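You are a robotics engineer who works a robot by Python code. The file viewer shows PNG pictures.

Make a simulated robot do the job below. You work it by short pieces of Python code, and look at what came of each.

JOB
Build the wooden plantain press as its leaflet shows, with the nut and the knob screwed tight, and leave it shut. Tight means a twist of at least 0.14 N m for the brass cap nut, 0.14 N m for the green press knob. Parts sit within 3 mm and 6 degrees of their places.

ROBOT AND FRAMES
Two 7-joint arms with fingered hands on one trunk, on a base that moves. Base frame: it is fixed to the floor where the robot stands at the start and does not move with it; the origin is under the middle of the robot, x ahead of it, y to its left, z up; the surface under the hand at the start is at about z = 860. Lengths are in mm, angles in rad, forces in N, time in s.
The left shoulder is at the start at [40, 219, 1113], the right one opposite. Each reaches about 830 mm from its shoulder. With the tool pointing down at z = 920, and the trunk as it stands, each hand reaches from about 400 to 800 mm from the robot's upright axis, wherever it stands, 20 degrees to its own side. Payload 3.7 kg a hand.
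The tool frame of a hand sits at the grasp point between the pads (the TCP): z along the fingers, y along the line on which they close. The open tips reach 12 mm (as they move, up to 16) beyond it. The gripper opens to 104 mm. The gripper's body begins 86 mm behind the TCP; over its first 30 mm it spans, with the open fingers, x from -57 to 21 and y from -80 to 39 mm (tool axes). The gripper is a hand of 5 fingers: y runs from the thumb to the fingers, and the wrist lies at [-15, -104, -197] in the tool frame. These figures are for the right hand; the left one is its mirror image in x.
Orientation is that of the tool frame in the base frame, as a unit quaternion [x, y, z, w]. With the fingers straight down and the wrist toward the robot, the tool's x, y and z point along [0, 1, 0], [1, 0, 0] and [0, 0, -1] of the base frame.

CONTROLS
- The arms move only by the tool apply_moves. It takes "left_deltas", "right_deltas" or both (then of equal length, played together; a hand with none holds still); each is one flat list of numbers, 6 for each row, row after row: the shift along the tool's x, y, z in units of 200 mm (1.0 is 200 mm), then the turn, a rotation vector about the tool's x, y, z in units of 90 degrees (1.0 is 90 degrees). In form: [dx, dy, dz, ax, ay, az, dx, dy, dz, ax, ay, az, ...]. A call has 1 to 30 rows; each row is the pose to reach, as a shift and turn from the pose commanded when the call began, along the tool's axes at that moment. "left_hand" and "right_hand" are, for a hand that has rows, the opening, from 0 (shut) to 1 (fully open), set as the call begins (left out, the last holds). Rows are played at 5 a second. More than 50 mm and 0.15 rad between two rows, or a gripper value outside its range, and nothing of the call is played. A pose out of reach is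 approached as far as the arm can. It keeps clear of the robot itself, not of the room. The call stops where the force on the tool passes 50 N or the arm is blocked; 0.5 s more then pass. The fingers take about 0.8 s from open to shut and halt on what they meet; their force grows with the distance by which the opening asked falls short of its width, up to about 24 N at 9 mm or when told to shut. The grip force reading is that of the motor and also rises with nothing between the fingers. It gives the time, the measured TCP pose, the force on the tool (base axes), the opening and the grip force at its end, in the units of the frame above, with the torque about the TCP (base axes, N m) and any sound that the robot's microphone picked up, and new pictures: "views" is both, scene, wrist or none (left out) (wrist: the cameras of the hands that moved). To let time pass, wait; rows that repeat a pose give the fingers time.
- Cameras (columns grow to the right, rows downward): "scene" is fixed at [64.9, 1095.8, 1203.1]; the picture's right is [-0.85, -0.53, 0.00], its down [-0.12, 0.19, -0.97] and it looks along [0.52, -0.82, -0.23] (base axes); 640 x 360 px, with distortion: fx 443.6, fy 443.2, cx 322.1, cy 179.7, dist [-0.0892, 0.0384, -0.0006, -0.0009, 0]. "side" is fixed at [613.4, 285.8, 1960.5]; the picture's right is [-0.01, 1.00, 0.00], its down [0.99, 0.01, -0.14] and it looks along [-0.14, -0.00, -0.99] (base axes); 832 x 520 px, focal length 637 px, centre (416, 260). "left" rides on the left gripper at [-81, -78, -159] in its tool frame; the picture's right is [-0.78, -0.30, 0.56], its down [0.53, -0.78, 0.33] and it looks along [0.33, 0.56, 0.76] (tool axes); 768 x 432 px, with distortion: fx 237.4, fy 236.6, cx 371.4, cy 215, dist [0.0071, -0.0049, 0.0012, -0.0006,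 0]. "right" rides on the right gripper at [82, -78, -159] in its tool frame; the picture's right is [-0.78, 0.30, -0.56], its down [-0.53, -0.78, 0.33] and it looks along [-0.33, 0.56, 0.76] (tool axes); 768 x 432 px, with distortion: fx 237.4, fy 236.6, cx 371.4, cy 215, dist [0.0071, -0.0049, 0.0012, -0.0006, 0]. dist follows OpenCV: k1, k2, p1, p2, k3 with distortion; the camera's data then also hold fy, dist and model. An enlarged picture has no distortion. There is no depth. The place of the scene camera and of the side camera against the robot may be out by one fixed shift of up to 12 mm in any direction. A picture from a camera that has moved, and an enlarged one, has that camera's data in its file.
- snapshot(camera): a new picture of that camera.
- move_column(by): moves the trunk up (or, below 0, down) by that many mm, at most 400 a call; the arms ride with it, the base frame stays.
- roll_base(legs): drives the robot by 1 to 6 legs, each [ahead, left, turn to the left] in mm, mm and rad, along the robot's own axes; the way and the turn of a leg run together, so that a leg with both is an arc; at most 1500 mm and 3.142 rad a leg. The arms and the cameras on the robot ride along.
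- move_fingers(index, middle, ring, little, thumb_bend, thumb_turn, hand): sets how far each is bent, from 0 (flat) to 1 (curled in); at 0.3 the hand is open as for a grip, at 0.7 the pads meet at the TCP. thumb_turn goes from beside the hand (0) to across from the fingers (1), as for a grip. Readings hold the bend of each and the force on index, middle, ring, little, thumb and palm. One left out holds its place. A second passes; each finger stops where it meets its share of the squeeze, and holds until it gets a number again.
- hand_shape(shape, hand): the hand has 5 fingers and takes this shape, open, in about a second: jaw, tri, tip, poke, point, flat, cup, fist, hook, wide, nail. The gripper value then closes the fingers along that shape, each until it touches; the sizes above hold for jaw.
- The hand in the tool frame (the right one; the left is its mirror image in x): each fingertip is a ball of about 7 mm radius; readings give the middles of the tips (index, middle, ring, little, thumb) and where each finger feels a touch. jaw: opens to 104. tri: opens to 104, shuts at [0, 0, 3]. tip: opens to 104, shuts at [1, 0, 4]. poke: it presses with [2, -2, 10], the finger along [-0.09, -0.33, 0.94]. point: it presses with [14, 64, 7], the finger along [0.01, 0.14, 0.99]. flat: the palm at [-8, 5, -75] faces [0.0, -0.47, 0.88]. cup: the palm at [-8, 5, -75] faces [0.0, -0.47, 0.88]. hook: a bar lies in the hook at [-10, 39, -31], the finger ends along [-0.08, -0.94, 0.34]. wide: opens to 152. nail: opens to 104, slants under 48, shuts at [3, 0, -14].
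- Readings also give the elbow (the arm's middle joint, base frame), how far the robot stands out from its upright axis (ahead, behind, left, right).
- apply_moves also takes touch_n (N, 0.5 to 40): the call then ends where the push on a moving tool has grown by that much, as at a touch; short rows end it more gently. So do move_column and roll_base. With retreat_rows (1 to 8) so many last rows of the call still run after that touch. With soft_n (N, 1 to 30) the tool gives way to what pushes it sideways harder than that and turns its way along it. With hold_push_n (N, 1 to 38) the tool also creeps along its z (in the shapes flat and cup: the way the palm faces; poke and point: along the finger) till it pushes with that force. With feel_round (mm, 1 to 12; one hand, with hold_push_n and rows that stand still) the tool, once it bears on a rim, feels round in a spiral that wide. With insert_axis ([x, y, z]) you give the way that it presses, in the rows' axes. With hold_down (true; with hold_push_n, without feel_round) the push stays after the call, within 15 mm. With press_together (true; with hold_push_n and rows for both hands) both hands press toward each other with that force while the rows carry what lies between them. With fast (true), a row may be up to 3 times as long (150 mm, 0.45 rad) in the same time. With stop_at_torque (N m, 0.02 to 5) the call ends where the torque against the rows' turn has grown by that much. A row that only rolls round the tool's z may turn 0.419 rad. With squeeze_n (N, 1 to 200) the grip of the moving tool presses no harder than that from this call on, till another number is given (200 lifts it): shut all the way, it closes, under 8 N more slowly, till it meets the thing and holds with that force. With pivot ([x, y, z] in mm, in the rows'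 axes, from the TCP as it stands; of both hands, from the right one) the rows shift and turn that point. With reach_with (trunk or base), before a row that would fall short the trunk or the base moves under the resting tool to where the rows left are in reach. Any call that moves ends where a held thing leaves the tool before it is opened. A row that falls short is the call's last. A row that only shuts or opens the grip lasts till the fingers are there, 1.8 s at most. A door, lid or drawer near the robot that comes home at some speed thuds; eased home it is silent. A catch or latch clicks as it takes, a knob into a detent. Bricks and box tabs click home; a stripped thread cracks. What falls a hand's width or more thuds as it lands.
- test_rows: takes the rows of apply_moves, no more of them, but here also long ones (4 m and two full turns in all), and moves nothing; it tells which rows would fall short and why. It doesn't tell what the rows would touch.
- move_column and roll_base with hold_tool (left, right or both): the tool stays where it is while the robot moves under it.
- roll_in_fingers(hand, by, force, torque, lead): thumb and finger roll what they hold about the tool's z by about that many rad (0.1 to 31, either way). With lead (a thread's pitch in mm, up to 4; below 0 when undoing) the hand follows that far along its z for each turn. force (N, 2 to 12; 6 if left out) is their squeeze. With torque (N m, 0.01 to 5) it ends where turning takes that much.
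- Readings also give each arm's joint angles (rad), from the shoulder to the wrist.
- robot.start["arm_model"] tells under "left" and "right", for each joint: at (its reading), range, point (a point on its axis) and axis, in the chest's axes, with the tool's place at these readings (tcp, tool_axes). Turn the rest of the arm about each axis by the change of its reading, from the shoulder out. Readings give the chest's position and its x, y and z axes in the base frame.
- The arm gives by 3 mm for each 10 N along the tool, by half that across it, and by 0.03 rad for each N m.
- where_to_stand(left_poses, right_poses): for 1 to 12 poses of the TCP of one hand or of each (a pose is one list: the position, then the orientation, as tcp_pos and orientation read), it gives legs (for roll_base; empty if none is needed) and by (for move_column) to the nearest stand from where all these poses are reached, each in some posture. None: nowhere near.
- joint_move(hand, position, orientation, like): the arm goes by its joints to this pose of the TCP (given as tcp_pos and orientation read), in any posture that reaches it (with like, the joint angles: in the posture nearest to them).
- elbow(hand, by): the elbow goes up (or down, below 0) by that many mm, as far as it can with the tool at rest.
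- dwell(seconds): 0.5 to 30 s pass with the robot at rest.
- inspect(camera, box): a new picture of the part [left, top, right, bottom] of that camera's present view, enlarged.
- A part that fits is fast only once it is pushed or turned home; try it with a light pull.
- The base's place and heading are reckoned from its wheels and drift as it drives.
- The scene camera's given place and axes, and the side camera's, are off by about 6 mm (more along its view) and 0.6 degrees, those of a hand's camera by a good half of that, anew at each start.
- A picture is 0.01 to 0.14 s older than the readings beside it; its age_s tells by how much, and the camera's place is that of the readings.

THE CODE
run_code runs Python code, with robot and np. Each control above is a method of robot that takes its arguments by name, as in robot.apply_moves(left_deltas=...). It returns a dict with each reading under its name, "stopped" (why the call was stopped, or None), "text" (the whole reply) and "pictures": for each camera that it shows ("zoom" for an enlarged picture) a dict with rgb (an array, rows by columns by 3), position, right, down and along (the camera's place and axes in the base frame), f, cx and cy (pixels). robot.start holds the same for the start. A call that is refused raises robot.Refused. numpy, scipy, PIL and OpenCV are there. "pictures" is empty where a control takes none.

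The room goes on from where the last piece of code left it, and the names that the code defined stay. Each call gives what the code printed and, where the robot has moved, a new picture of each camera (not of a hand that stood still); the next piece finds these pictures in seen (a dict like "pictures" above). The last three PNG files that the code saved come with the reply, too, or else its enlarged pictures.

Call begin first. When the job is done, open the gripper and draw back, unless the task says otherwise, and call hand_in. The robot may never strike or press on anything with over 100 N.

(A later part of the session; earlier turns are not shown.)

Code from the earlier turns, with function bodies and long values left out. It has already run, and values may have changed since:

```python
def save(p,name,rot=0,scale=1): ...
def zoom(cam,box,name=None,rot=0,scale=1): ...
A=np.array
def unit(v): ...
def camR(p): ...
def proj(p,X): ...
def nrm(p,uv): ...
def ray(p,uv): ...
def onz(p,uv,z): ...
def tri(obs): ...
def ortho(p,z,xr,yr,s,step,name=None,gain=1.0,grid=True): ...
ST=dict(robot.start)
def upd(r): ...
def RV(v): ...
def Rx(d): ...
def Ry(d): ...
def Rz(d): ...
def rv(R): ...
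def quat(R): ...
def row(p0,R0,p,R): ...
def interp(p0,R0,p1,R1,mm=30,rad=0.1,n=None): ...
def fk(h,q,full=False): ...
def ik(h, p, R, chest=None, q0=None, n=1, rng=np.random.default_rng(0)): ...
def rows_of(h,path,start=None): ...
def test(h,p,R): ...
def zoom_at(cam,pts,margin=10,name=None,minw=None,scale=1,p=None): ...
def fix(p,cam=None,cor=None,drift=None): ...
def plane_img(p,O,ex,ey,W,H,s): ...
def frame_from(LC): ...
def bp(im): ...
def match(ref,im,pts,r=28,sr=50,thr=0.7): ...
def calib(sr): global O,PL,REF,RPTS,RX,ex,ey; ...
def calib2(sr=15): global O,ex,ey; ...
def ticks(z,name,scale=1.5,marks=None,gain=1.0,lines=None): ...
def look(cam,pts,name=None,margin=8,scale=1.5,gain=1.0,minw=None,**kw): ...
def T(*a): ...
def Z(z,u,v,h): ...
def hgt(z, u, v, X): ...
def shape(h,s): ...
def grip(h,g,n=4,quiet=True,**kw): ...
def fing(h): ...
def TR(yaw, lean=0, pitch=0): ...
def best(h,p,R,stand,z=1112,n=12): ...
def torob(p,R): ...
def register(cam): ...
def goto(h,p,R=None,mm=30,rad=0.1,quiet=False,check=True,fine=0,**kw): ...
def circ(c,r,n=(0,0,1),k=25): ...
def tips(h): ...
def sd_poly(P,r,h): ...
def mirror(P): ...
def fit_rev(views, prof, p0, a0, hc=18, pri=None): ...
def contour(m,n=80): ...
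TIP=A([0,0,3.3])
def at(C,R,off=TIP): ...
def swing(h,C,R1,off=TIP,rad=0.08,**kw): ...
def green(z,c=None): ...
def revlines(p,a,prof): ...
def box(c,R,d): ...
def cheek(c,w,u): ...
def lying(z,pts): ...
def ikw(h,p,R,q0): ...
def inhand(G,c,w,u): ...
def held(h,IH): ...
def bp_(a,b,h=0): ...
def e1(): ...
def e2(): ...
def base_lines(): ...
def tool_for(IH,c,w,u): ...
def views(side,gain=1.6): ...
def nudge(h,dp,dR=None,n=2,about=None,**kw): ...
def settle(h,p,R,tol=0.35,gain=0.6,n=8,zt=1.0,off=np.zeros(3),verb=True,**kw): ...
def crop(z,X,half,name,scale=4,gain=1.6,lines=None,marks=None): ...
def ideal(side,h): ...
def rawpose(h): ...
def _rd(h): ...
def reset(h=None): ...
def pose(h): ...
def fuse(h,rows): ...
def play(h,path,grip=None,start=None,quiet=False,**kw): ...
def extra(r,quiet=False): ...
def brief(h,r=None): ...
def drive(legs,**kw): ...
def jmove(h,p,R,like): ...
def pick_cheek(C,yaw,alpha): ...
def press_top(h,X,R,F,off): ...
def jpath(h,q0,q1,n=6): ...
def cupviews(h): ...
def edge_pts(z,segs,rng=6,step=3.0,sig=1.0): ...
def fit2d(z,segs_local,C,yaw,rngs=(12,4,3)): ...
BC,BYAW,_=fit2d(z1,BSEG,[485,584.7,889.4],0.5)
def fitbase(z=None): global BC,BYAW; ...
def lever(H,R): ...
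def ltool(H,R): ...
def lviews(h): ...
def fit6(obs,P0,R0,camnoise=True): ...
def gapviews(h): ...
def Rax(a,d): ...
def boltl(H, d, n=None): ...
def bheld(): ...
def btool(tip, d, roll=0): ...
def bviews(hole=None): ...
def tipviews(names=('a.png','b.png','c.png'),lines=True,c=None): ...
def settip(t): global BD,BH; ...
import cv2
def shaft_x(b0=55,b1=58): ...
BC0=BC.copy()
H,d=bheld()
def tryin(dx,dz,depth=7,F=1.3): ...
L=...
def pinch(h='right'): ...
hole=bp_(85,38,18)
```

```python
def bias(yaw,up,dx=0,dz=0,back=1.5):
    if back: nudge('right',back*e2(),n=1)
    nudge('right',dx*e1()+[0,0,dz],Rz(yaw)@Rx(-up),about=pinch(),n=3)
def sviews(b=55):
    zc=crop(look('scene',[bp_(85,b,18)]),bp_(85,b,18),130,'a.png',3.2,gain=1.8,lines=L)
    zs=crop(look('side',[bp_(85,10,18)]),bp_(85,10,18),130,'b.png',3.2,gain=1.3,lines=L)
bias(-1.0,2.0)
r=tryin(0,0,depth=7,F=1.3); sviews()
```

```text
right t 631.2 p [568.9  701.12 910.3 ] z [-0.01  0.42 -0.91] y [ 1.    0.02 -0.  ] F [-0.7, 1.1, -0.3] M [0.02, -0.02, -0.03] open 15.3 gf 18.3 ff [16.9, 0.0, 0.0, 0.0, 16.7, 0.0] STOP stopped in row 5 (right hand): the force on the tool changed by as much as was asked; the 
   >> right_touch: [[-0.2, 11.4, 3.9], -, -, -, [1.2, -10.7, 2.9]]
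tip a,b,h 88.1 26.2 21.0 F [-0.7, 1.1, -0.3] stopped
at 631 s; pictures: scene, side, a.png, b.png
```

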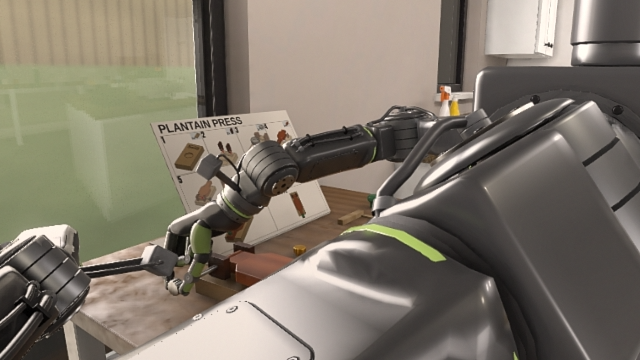

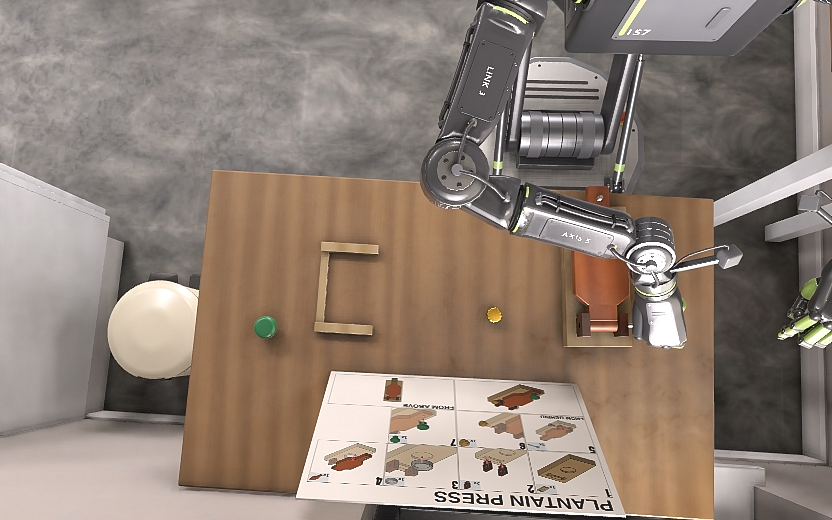

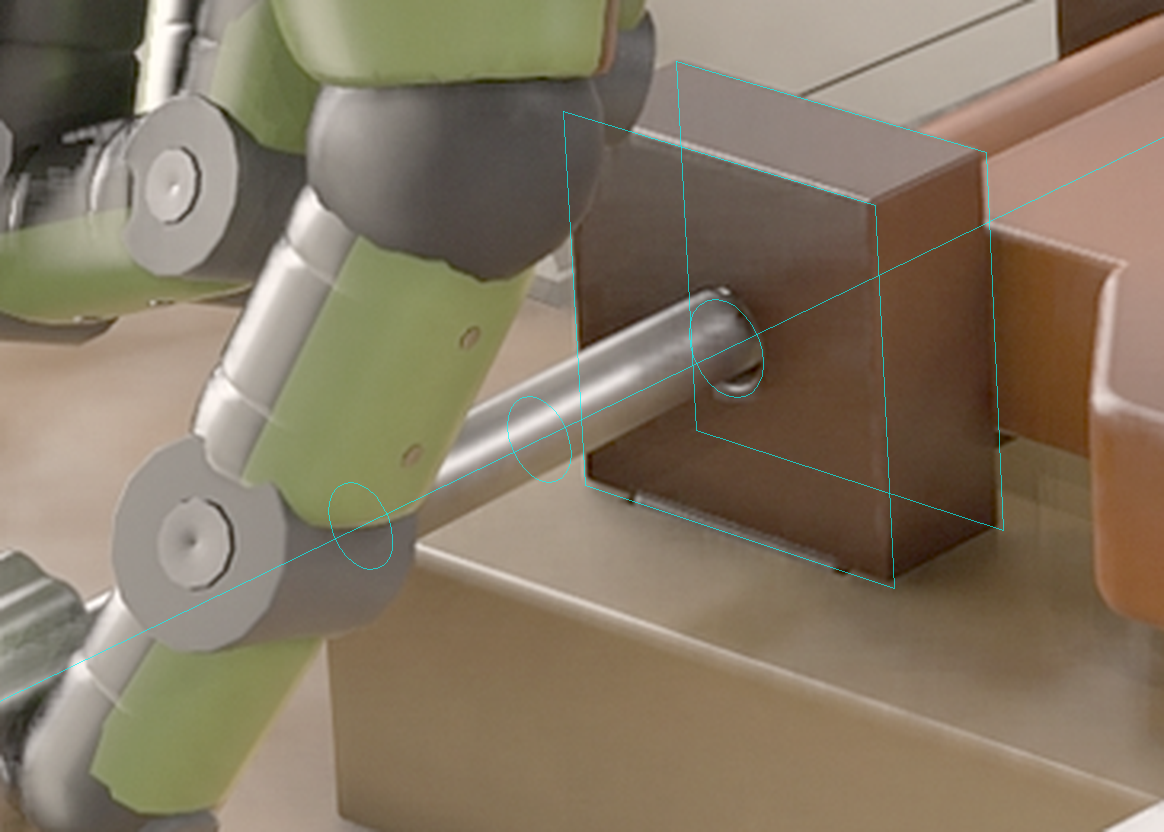

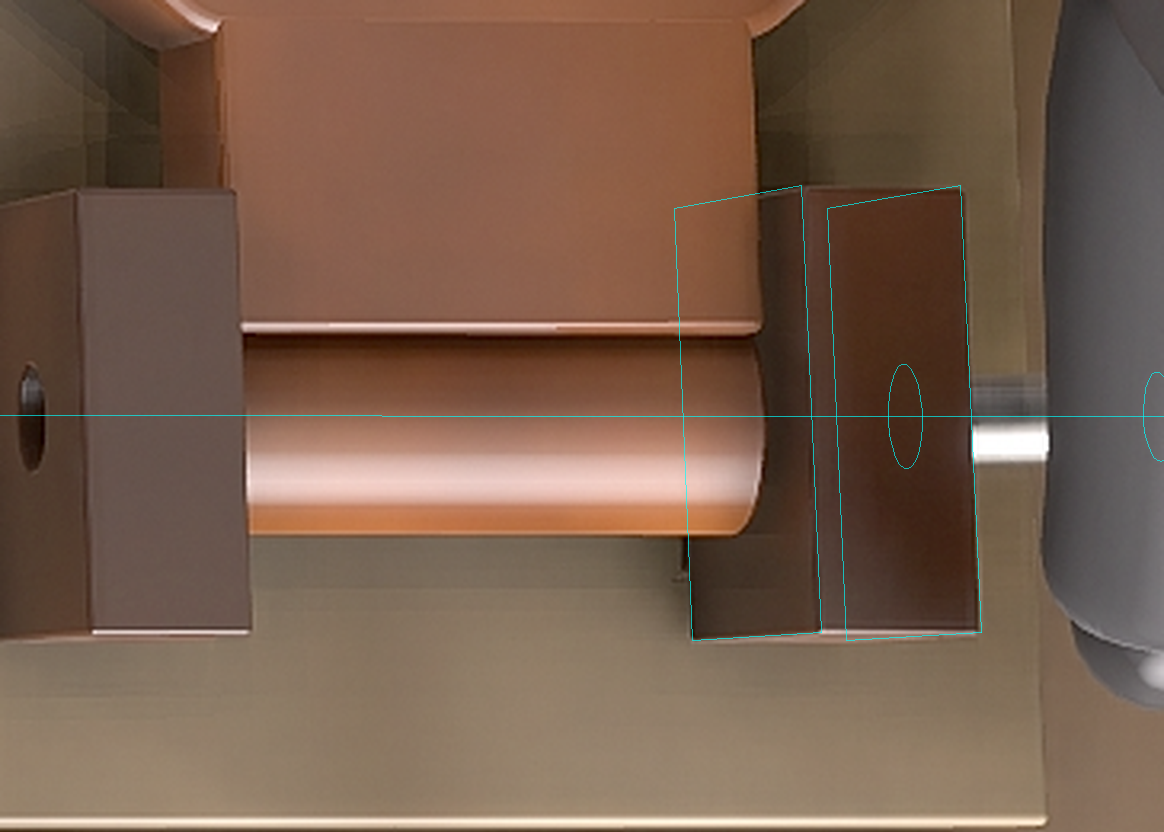

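```python
def shaft_z(b0=41,b1=48,ax=0.):
    # height of the shaft's centre (over the ideal axis) as the scene camera sees it, for a given sideways offset
    z=look('scene',[bp_(85,50,18)]); im=z['rgb'].astype(np.float32)
    hh=np.arange(-9,9.01,.05); prof=0
    for b in np.linspace(b0,b1,7):
        uv=proj(z,A([bp_(85+ax,b,18+h) for h in hh])).astype(np.float32)
        prof=prof+cv2.remap(im,uv[:,0:1].copy(),uv[:,1:2].copy(),cv2.INTER_LINEAR)[:,0]
    g=np.gradient(prof[:,2]/7); lo=hh<-2; hi=hh>2
    a=hh[lo][np.argmax(g[lo])]; b=hh[hi][np.argmin(g[hi])]
    return round((a+b)/2,2), round(b-a,2)
print(shaft_z(), shaft_x(45,47.5))
for i in range(4):
    bias(0,-0.3)
    r=tryin(0,0,depth=6,F=1.3); print('   z',shaft_z(),'x',shaft_x(45,47.5))
    if not r['stopped']: break
sviews()
```

```text
(np.float64(1.73), np.float64(9.35)) (np.float64(0.29999999999997096), np.float64(7.499999999999974))
right t 634.9 p [569.89 702.33 910.3 ] z [-0.    0.43 -0.9 ] y [1.   0.01 0.  ] F [-0.7, -0.4, -0.1] M [-0.05, 0.02, -0.04] open 15.3 gf 17.3 ff [17.0, 0.0, 0.0, 0.1, 17.3, 0.0] STOP stopped in row 5 (right hand): the force on the tool changed by as much as was asked; the 
   >> right_touch: [[0.2, 11.8, 4.5], -, -, -, [0.7, -11.5, 2.5]]
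tip a,b,h 88.5 27.4 20.4 F [-0.7, -0.4, -0.1] stopped
   z (np.float64(1.95), np.float64(9.2)) x (np.float64(0.6999999999999695), np.float64(7.099999999999976))
right t 638.1 p [569.4  702.03 910.9 ] z [-0.01  0.44 -0.9 ] y [ 1.    0.01 -0.  ] F [-1.2, 0.6, -0.2] M [0.02, 0.0, -0.03] open 15.3 gf 18.5 ff [17.0, 0.0, 0.0, 0.0, 17.2, 0.1] STOP stopped in row 6 (right hand): the force on the tool changed by as much as was asked; the 
   >> right_touch: [[0.3, 12.4, 4.2], -, -, -, [0.0, -11.6, 3.0]]
tip a,b,h 88.1 27.1 20.4 F [-1.2, 0.6, -0.2] stopped
   z (np.float64(1.8), np.float64(9.2)) x (np.float64(0.6999999999999695), np.float64(7.099999999999976))
right t 642.0 p [569.19 702.23 910.2 ] z [-0.    0.44 -0.9 ] y [1.   0.01 0.  ] F [0.3, 0.0, -1.4] M [0.02, -0.03, 0.01] open 15.3 gf 17.9 ff [16.9, 0.1, 0.0, 0.1, 17.1, 0.0] STOP stopped in row 7 (right hand): the force on the tool changed by as much as was asked; the 
   >> right_touch: [[-0.6, 11.2, 3.4], -, -, -, [0.2, -10.6, 3.3]]
tip a,b,h 87.9 27.3 19.4 F [0.3, 0.0, -1.4] stopped
   z (np.float64(0.73), np.float64(9.15)) x (np.float64(0.6999999999999695), np.float64(7.099999999999976))
right t 645.5 p [570.29 702.13 910.7 ] z [-0.01  0.44 -0.9 ] y [ 1.    0.01 -0.  ] F [0.1, 0.4, 0.1] M [0.03, 0.03, -0.02] open 15.3 gf 18.6 ff [16.9, 0.0, 0.0, 0.1, 17.2, 0.0] STOP stopped in row 5 (right hand): the force on the tool changed by as much as was asked; the 
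   >> right_touch: [[0.4, 11.7, 4.0], -, -, -, [0.4, -11.6, 3.3]]
tip a,b,h 89.0 27.2 19.2 F [0.1, 0.4, 0.1] stopped
   z (np.float64(0.73), np.float64(9.15)) x (np.float64(0.7749999999999688), np.float64(7.049999999999975))
at 645 s; pictures: scene, side, a.png, b.png
```

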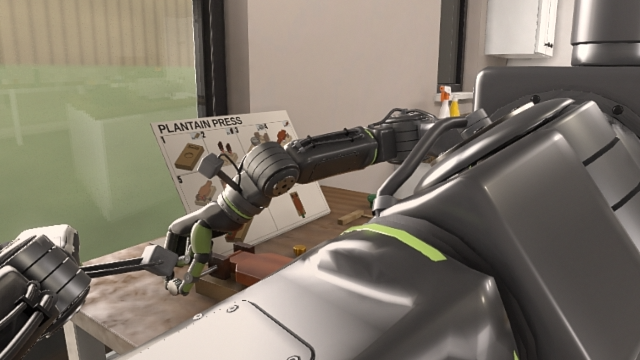

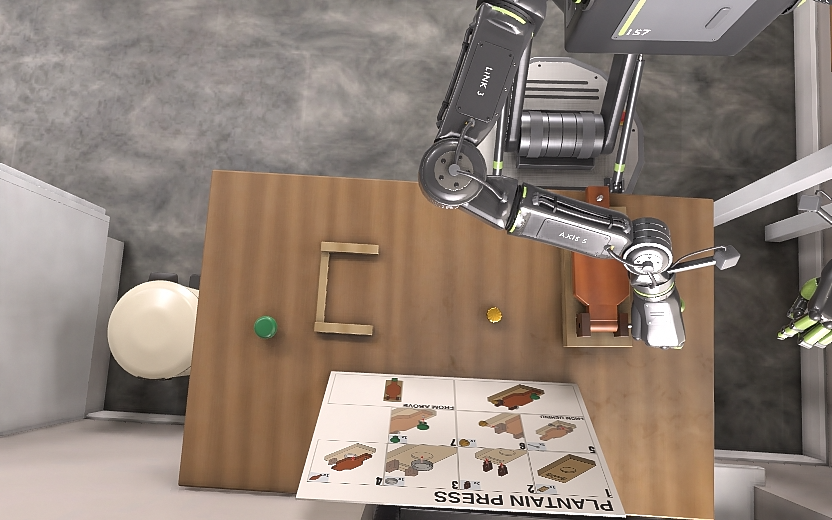

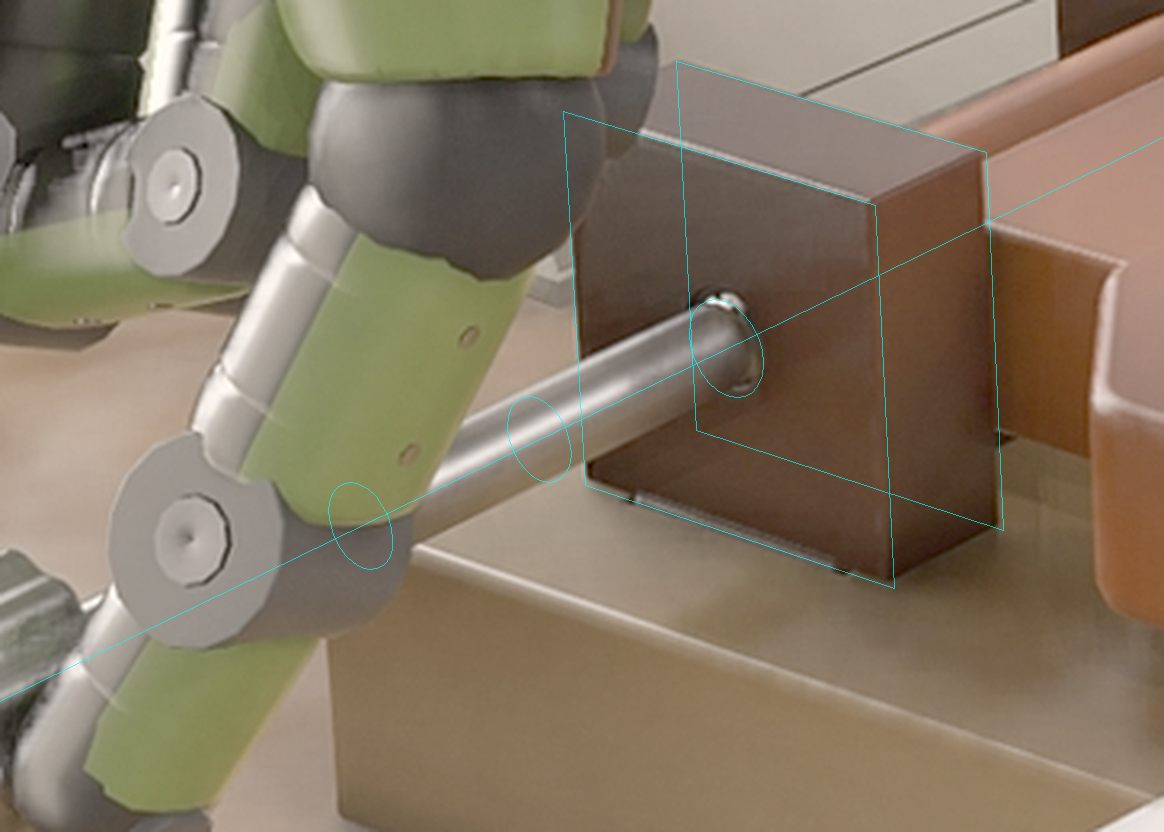

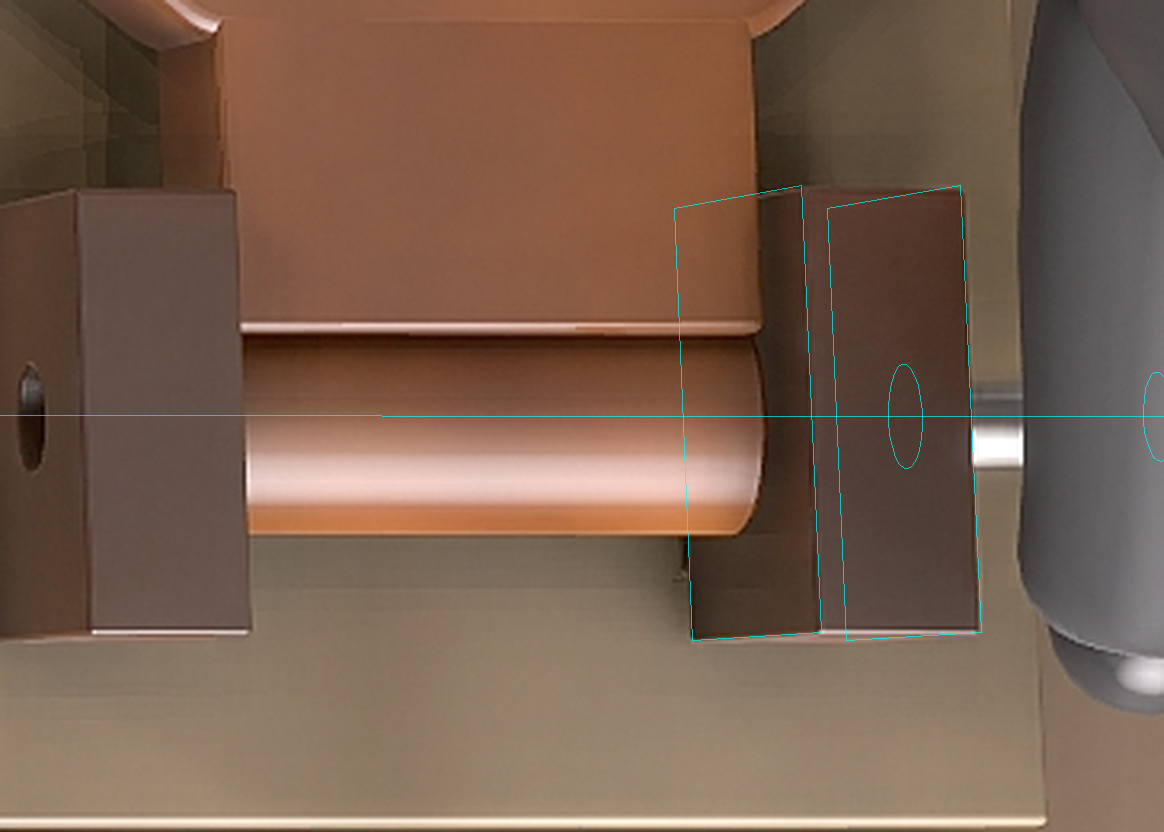

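```python
def meanF(h='right',s=0.8):
    upd(robot.dwell(seconds=s)); return A(ST[h+'_contact_force']),A(ST[h+'_moment'])
za=look('side',[bp_(85,0,18)])
for i in range(8):
    nudge('right',-0.4*e2(),n=2); F,M=meanF(); H,d=bheld(); print(i,round((H+102*d-BC)@e2(),2),F,M,ST['right_finger forces'])
    if F[1]>1.8: break
zb=look('side',[bp_(85,0,18)])
im=np.concatenate([za['rgb'][150:330,200:650],zb['rgb'][150:330,200:650]],0)
from PIL import Image
Image.fromarray(np.clip(im*1.4,0,255).astype(np.uint8)).resize((1125,900),Image.LANCZOS).save('a.png')
hole=bp_(85,38,18)
zl=crop(look('left',[hole+[0,-10,-10],hole+[0,10,10]]),hole+[1,0,1],70,'b.png',5.5,gain=1.8)
zc=crop(look('scene',[hole]),hole,50,'c.png',7,gain=2)
```

```text
0 26.95 [-0.1  1.9 -0.3] [ 0.04  0.   -0.01] [17.1, 0.1, 0.0, 0.1, 17.0, 0.0]
at 647 s; pictures: scene, side, a.png, b.png, c.png
```

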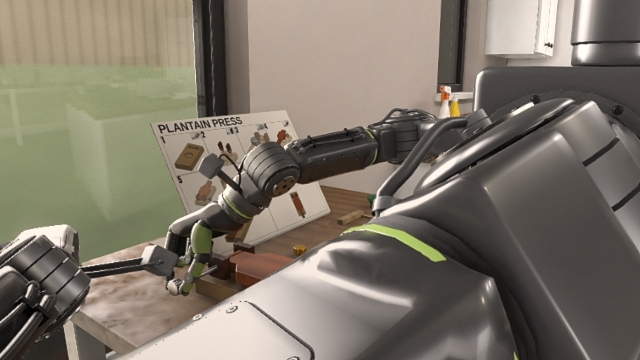

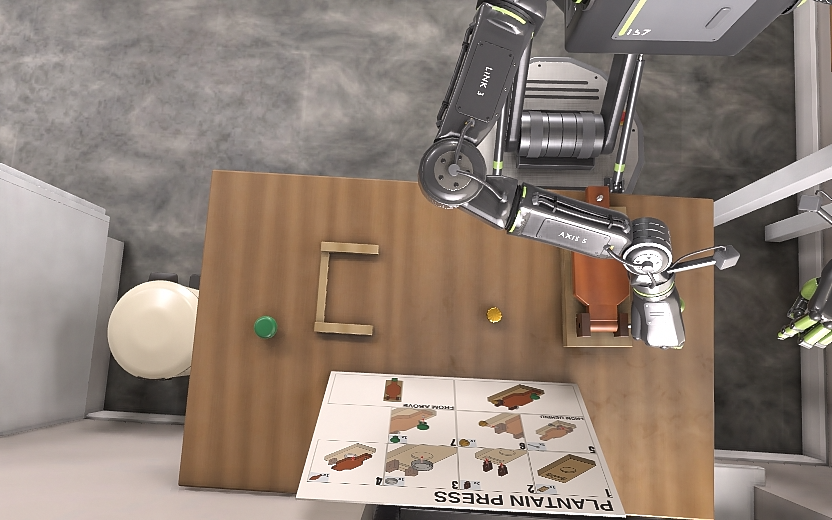

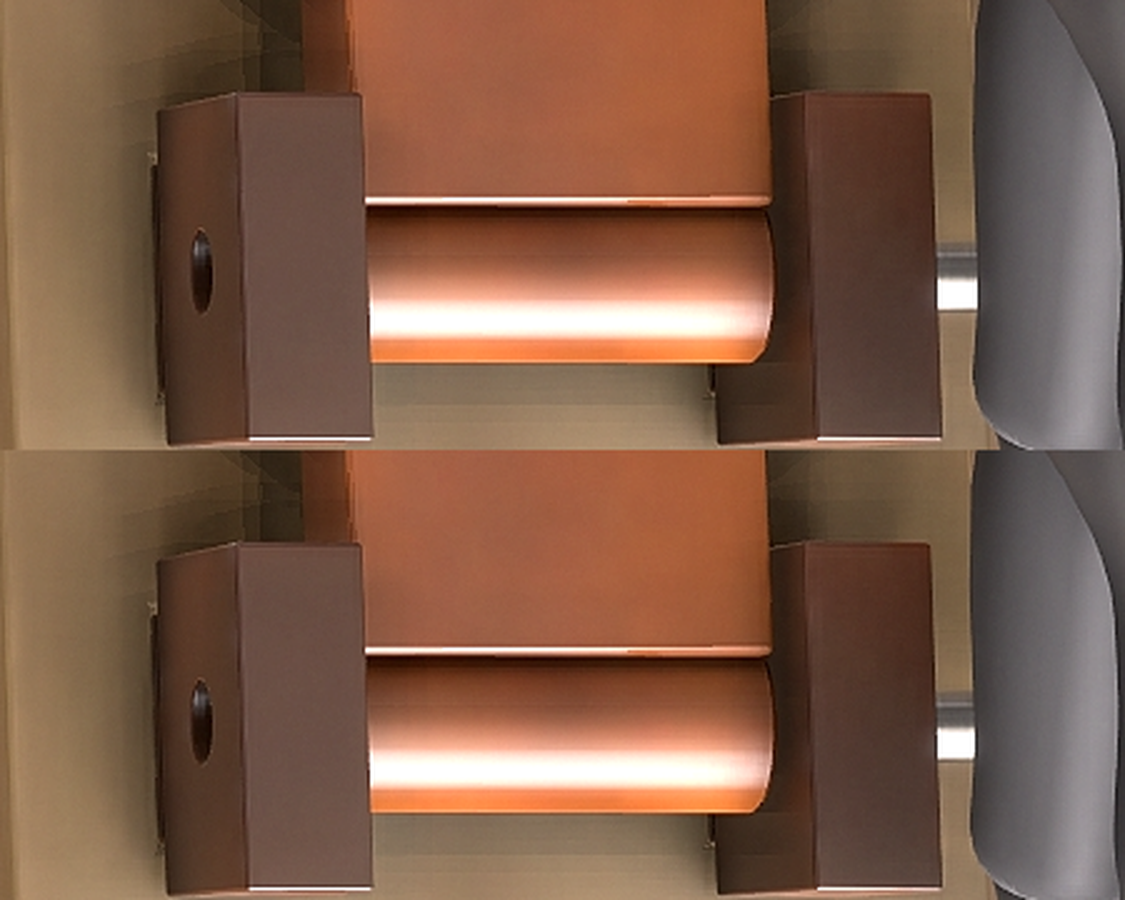

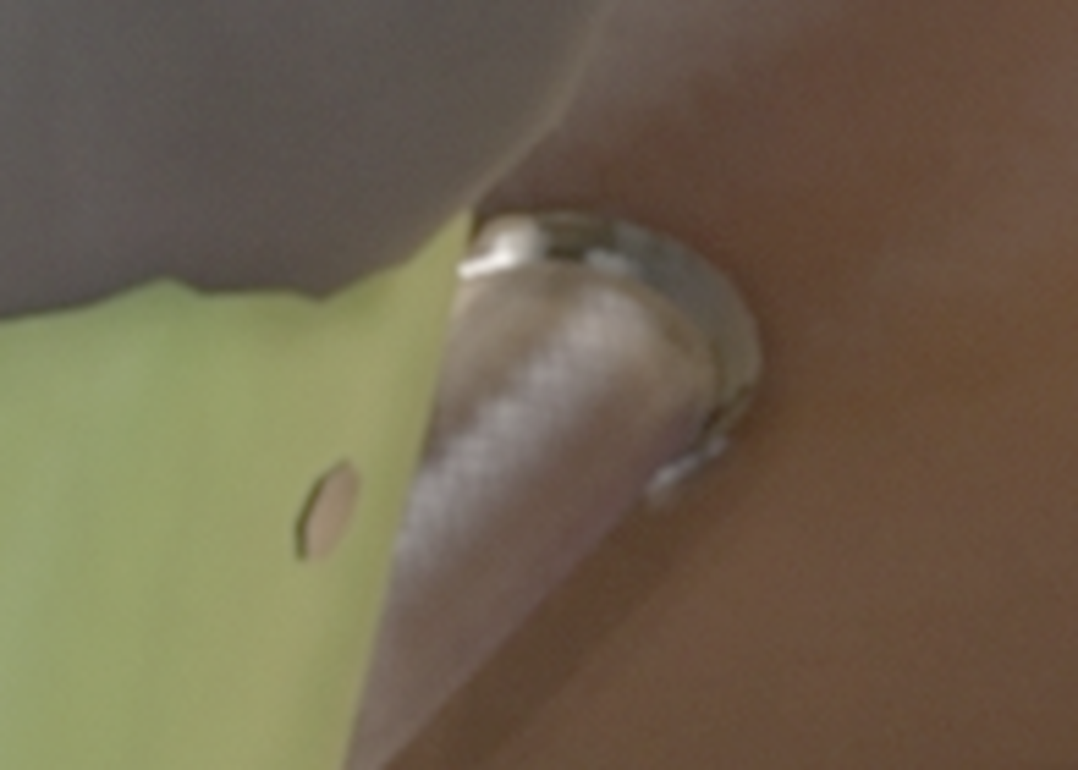

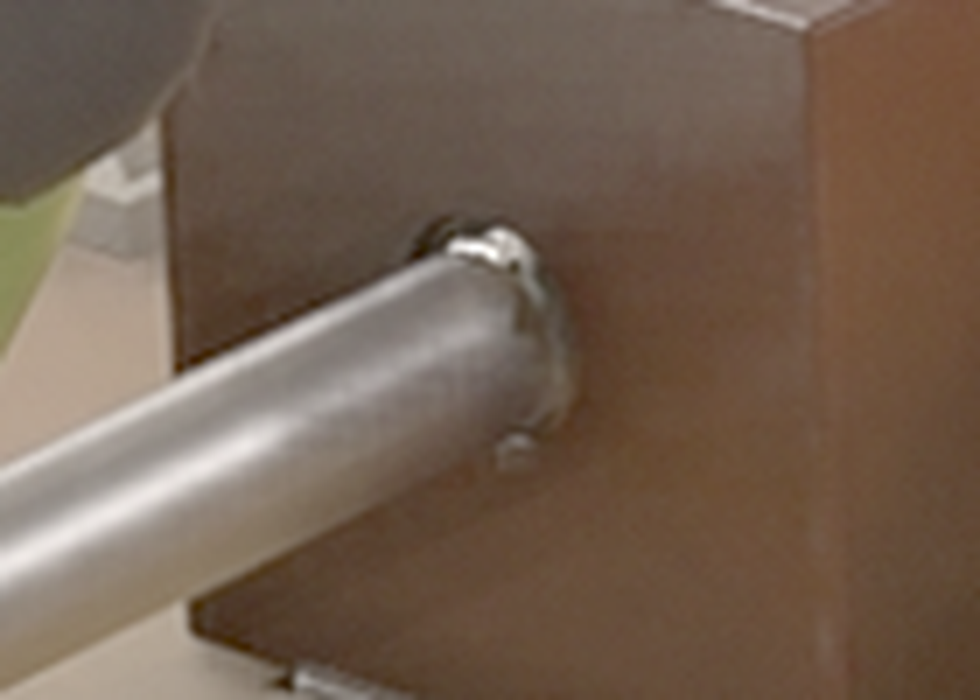

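```python
nudge('right',1.2*e2(),n=2)
nudge('right',[0,0,0],Rz(1.5)@Rx(1.5),about=bp_(85,27,18),n=4); meanF()
print('z',shaft_z(),shaft_z(55,62),'x',shaft_x(45,47.5))
r=tryin(0,0,depth=5,F=1.5); print('   z',shaft_z(),'x',shaft_x(44.6,45.5))
sviews()
```

```text
z (np.float64(0.63), np.float64(9.25)) (np.float64(1.7), np.float64(7.5)) x (np.float64(0.07499999999997131), np.float64(6.649999999999976))
tip a,b,h 88.5 23.5 19.3 F [-0.5, 0.1, 0.0] FREE
Traceback (most recent call last):
  File "code108", line 4, in <module>
    r=tryin(0,0,depth=5,F=1.5); print('   z',shaft_z(),'x',shaft_x(44.6,45.5))
                                                           ~~~~~~~^^^^^^^^^^^
  File "code99", line 12, in shaft_x
    return (aa[k[0]]+aa[k[-1]])/2, aa[k[-1]]-aa[k[0]]
               ~^^^
IndexError: index 0 is out of bounds for axis 0 with size 0
at 652 s; pictures: scene, right, side, 967_zoom.png, 971_zoom.png, 973_zoom.png
```

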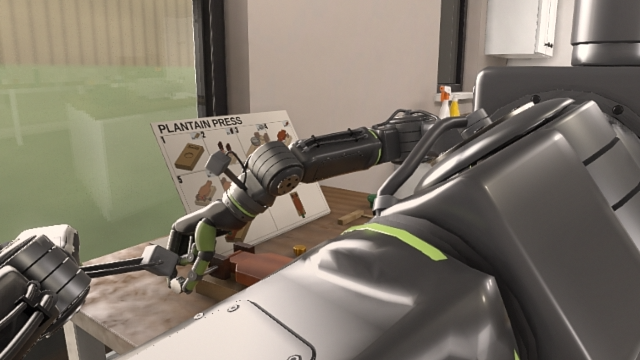

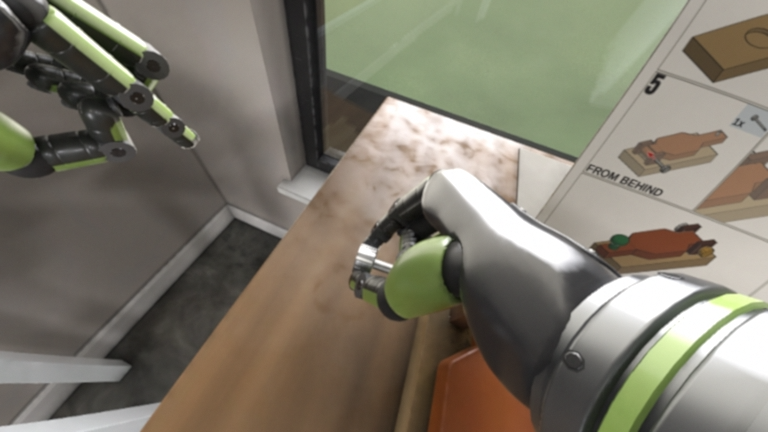

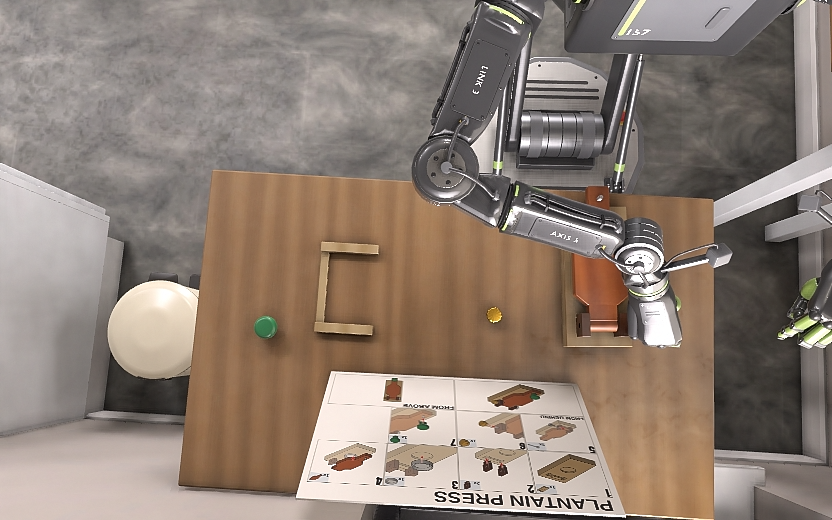

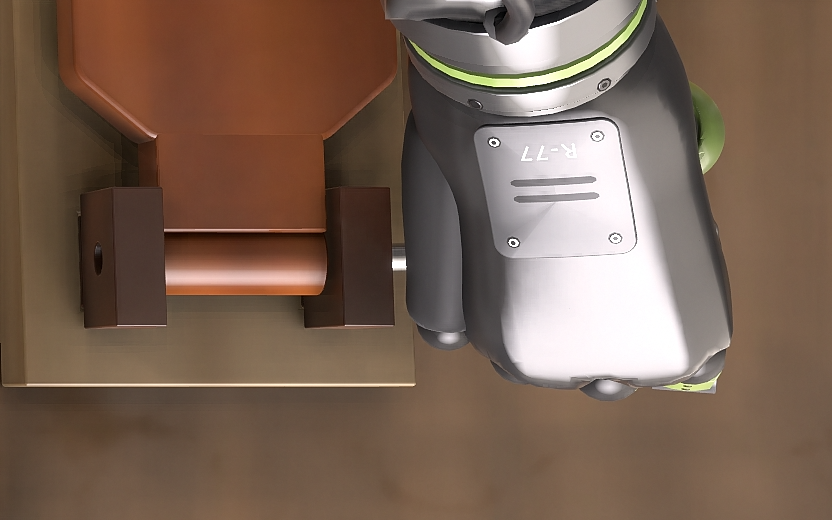

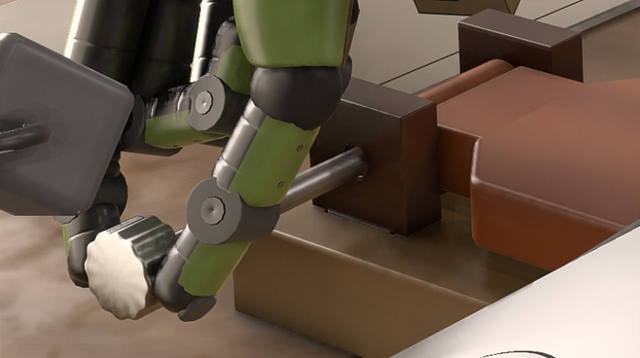

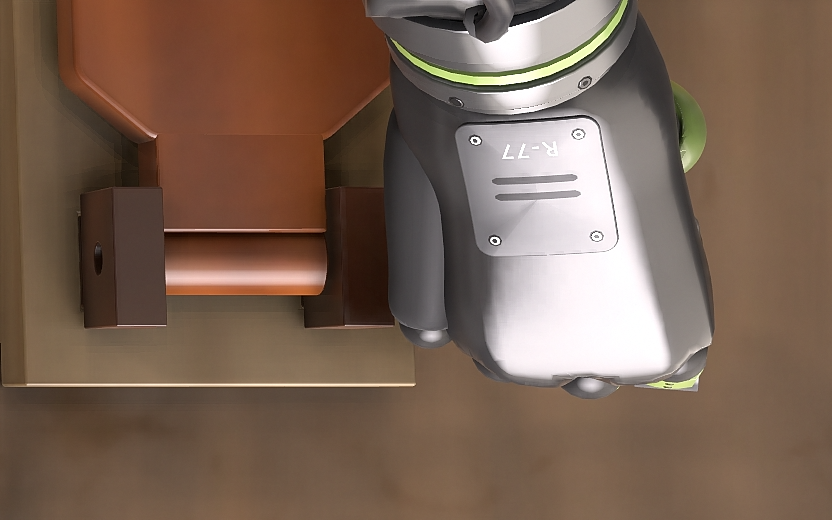

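```python
nudge('right',[0,0,0],Rz(-1.4)@Rx(-1.4),about=bp_(85,30,18),n=4); print(meanF())
for i in range(3):
    r=tryin(0,0,depth=7,F=1.6)
    if r['stopped']: break
def hviews():
    zc=look('scene',[bp_(85,55,18)],'a.png',gain=1.4,lines=L)
    zs=look('side',[bp_(85,10,18)],'b.png',gain=1.2,lines=L)
    zl=look('left',[bp_(85,20,0),bp_(85,120,18),bp_(85,30,70)],'c.png',gain=1.3)
hviews()
```

```text
(array([-0.7, -0.3, -0.1]), array([ 0.02,  0.01, -0.07]))
tip a,b,h 88.7 16.1 19.3 F [-0.4, 0.0, -0.6] FREE
tip a,b,h 88.6 8.9 19.1 F [-0.1, 0.8, -0.5] FREE
tip a,b,h 88.5 2.0 19.6 F [-0.4, 1.3, 0.6] FREE
at 665 s; pictures: scene, right, side, a.png, b.png, c.png
```

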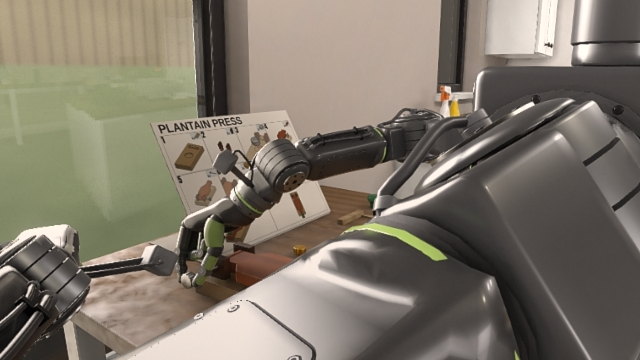

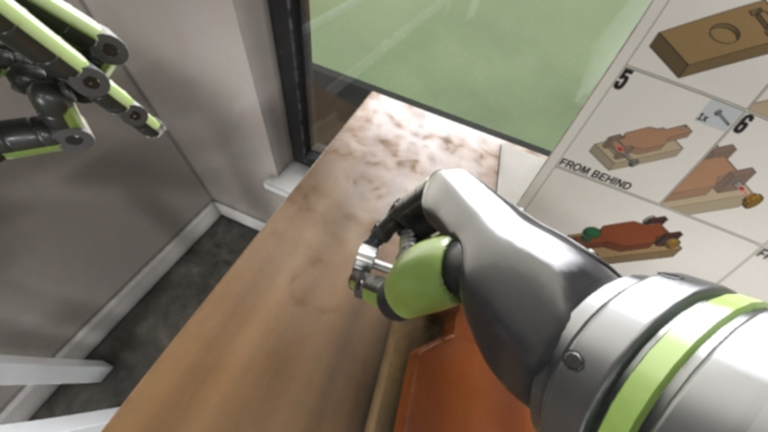

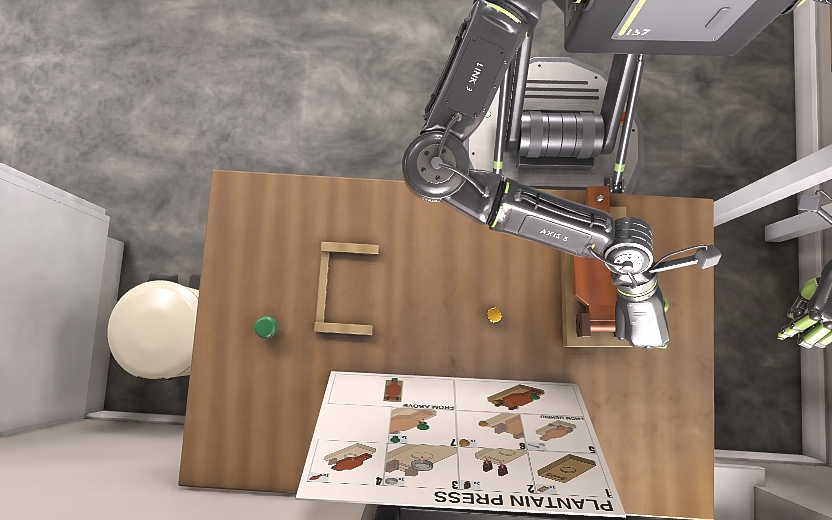

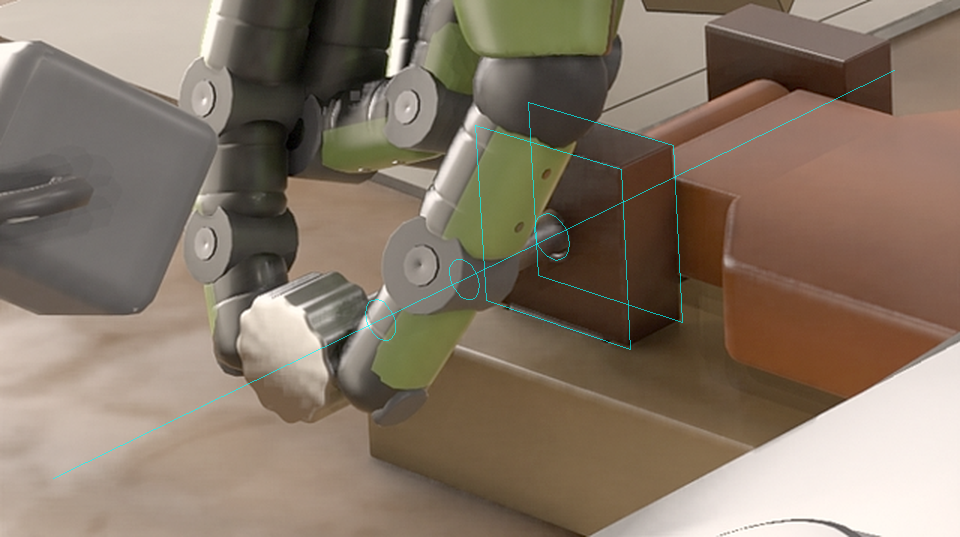

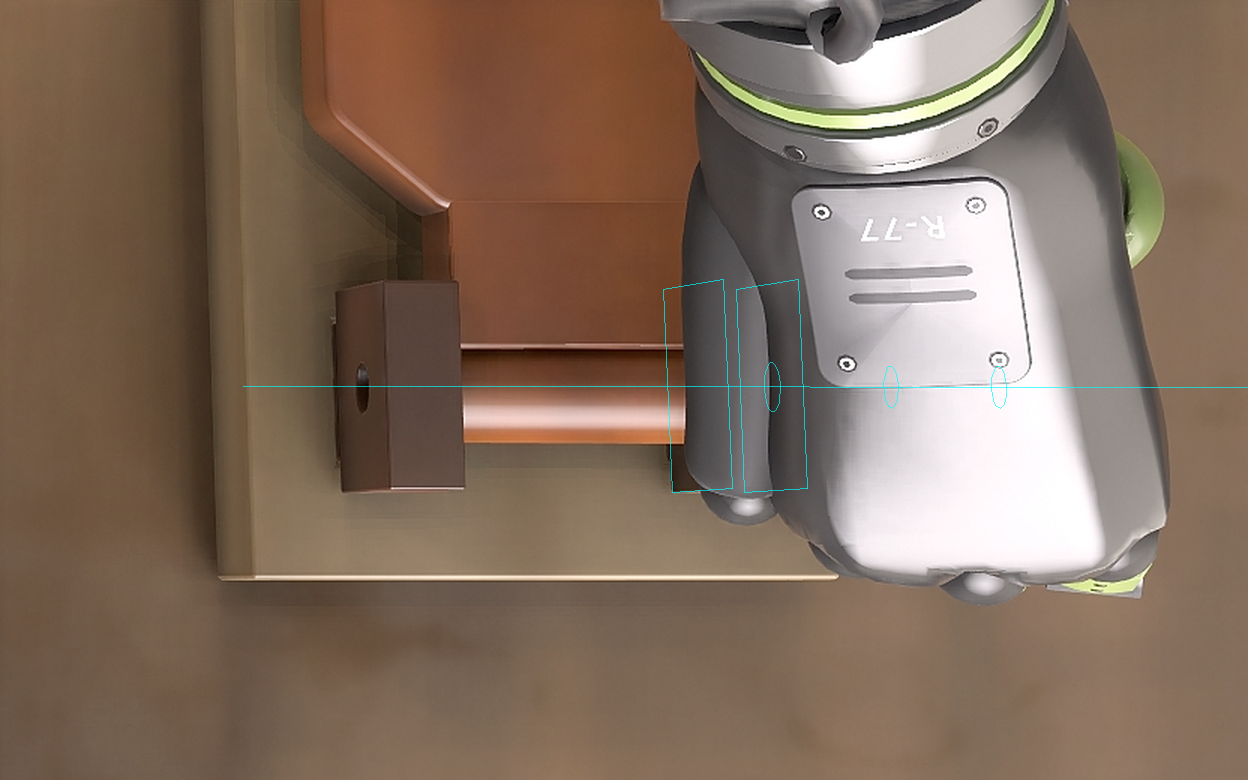

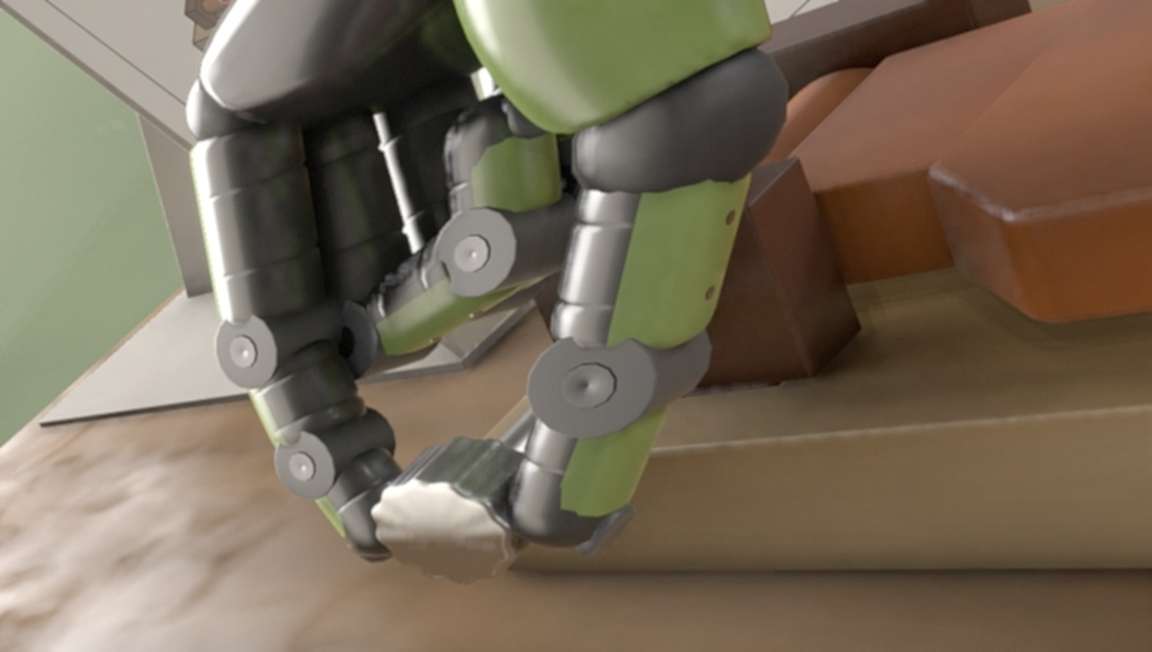

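```python
print(meanF())
grip('right',0.0,n=4,squeeze_n=9); brief('right')
p,R=pose('right'); Hw,dw=bheld()
c=pinch(); ax=R[:,1]
for i in range(3):
    nudge('right',[0,0,0],Rax(ax,-12),about=c,n=6); print(meanF(),ST['right_finger forces'],pinch()-c)
Hw=bp_(85.3,(Hw-BC)@e2(),18); p,R=pose('right'); BH=R.T@(Hw-p); BD=R.T@(-e2())
hviews()
```

```text
(array([-0.9,  0. ,  1.1]), array([-0.07, -0.04, -0.02]))
right t 666.5 p [569.3  676.91 911.3 ] z [-0.01  0.45 -0.89] y [ 1.    0.02 -0.  ] F [0.0, 0.7, 0.7] M [-0.11, -0.01, 0.0] open 16.5 gf 9.7 ff [10.3, 0.1, 0.1, 1.3, 10.5, 0.1] 
(array([-0.8, -0.3, -0.4]), array([ 0.03, -0.02, -0.02])) [8.9, 0.0, 0.0, 0.0, 8.8, 0.0] [ 0.01  0.03 -0.01]
(array([ 0.3, -0.6, -0.5]), array([ 0.05, -0.01,  0.  ])) [8.8, 0.0, 0.0, 0.0, 8.9, 0.1] [ 0.06 -0.04  0.06]
(array([ 0.2, -1. , -0.9]), array([-0.01, -0.02,  0.01])) [9.0, 0.0, 0.0, 0.1, 8.9, 0.0] [-0.09 -0.14  0.07]
at 674 s; pictures: scene, right, side, a.png, b.png, c.png
```

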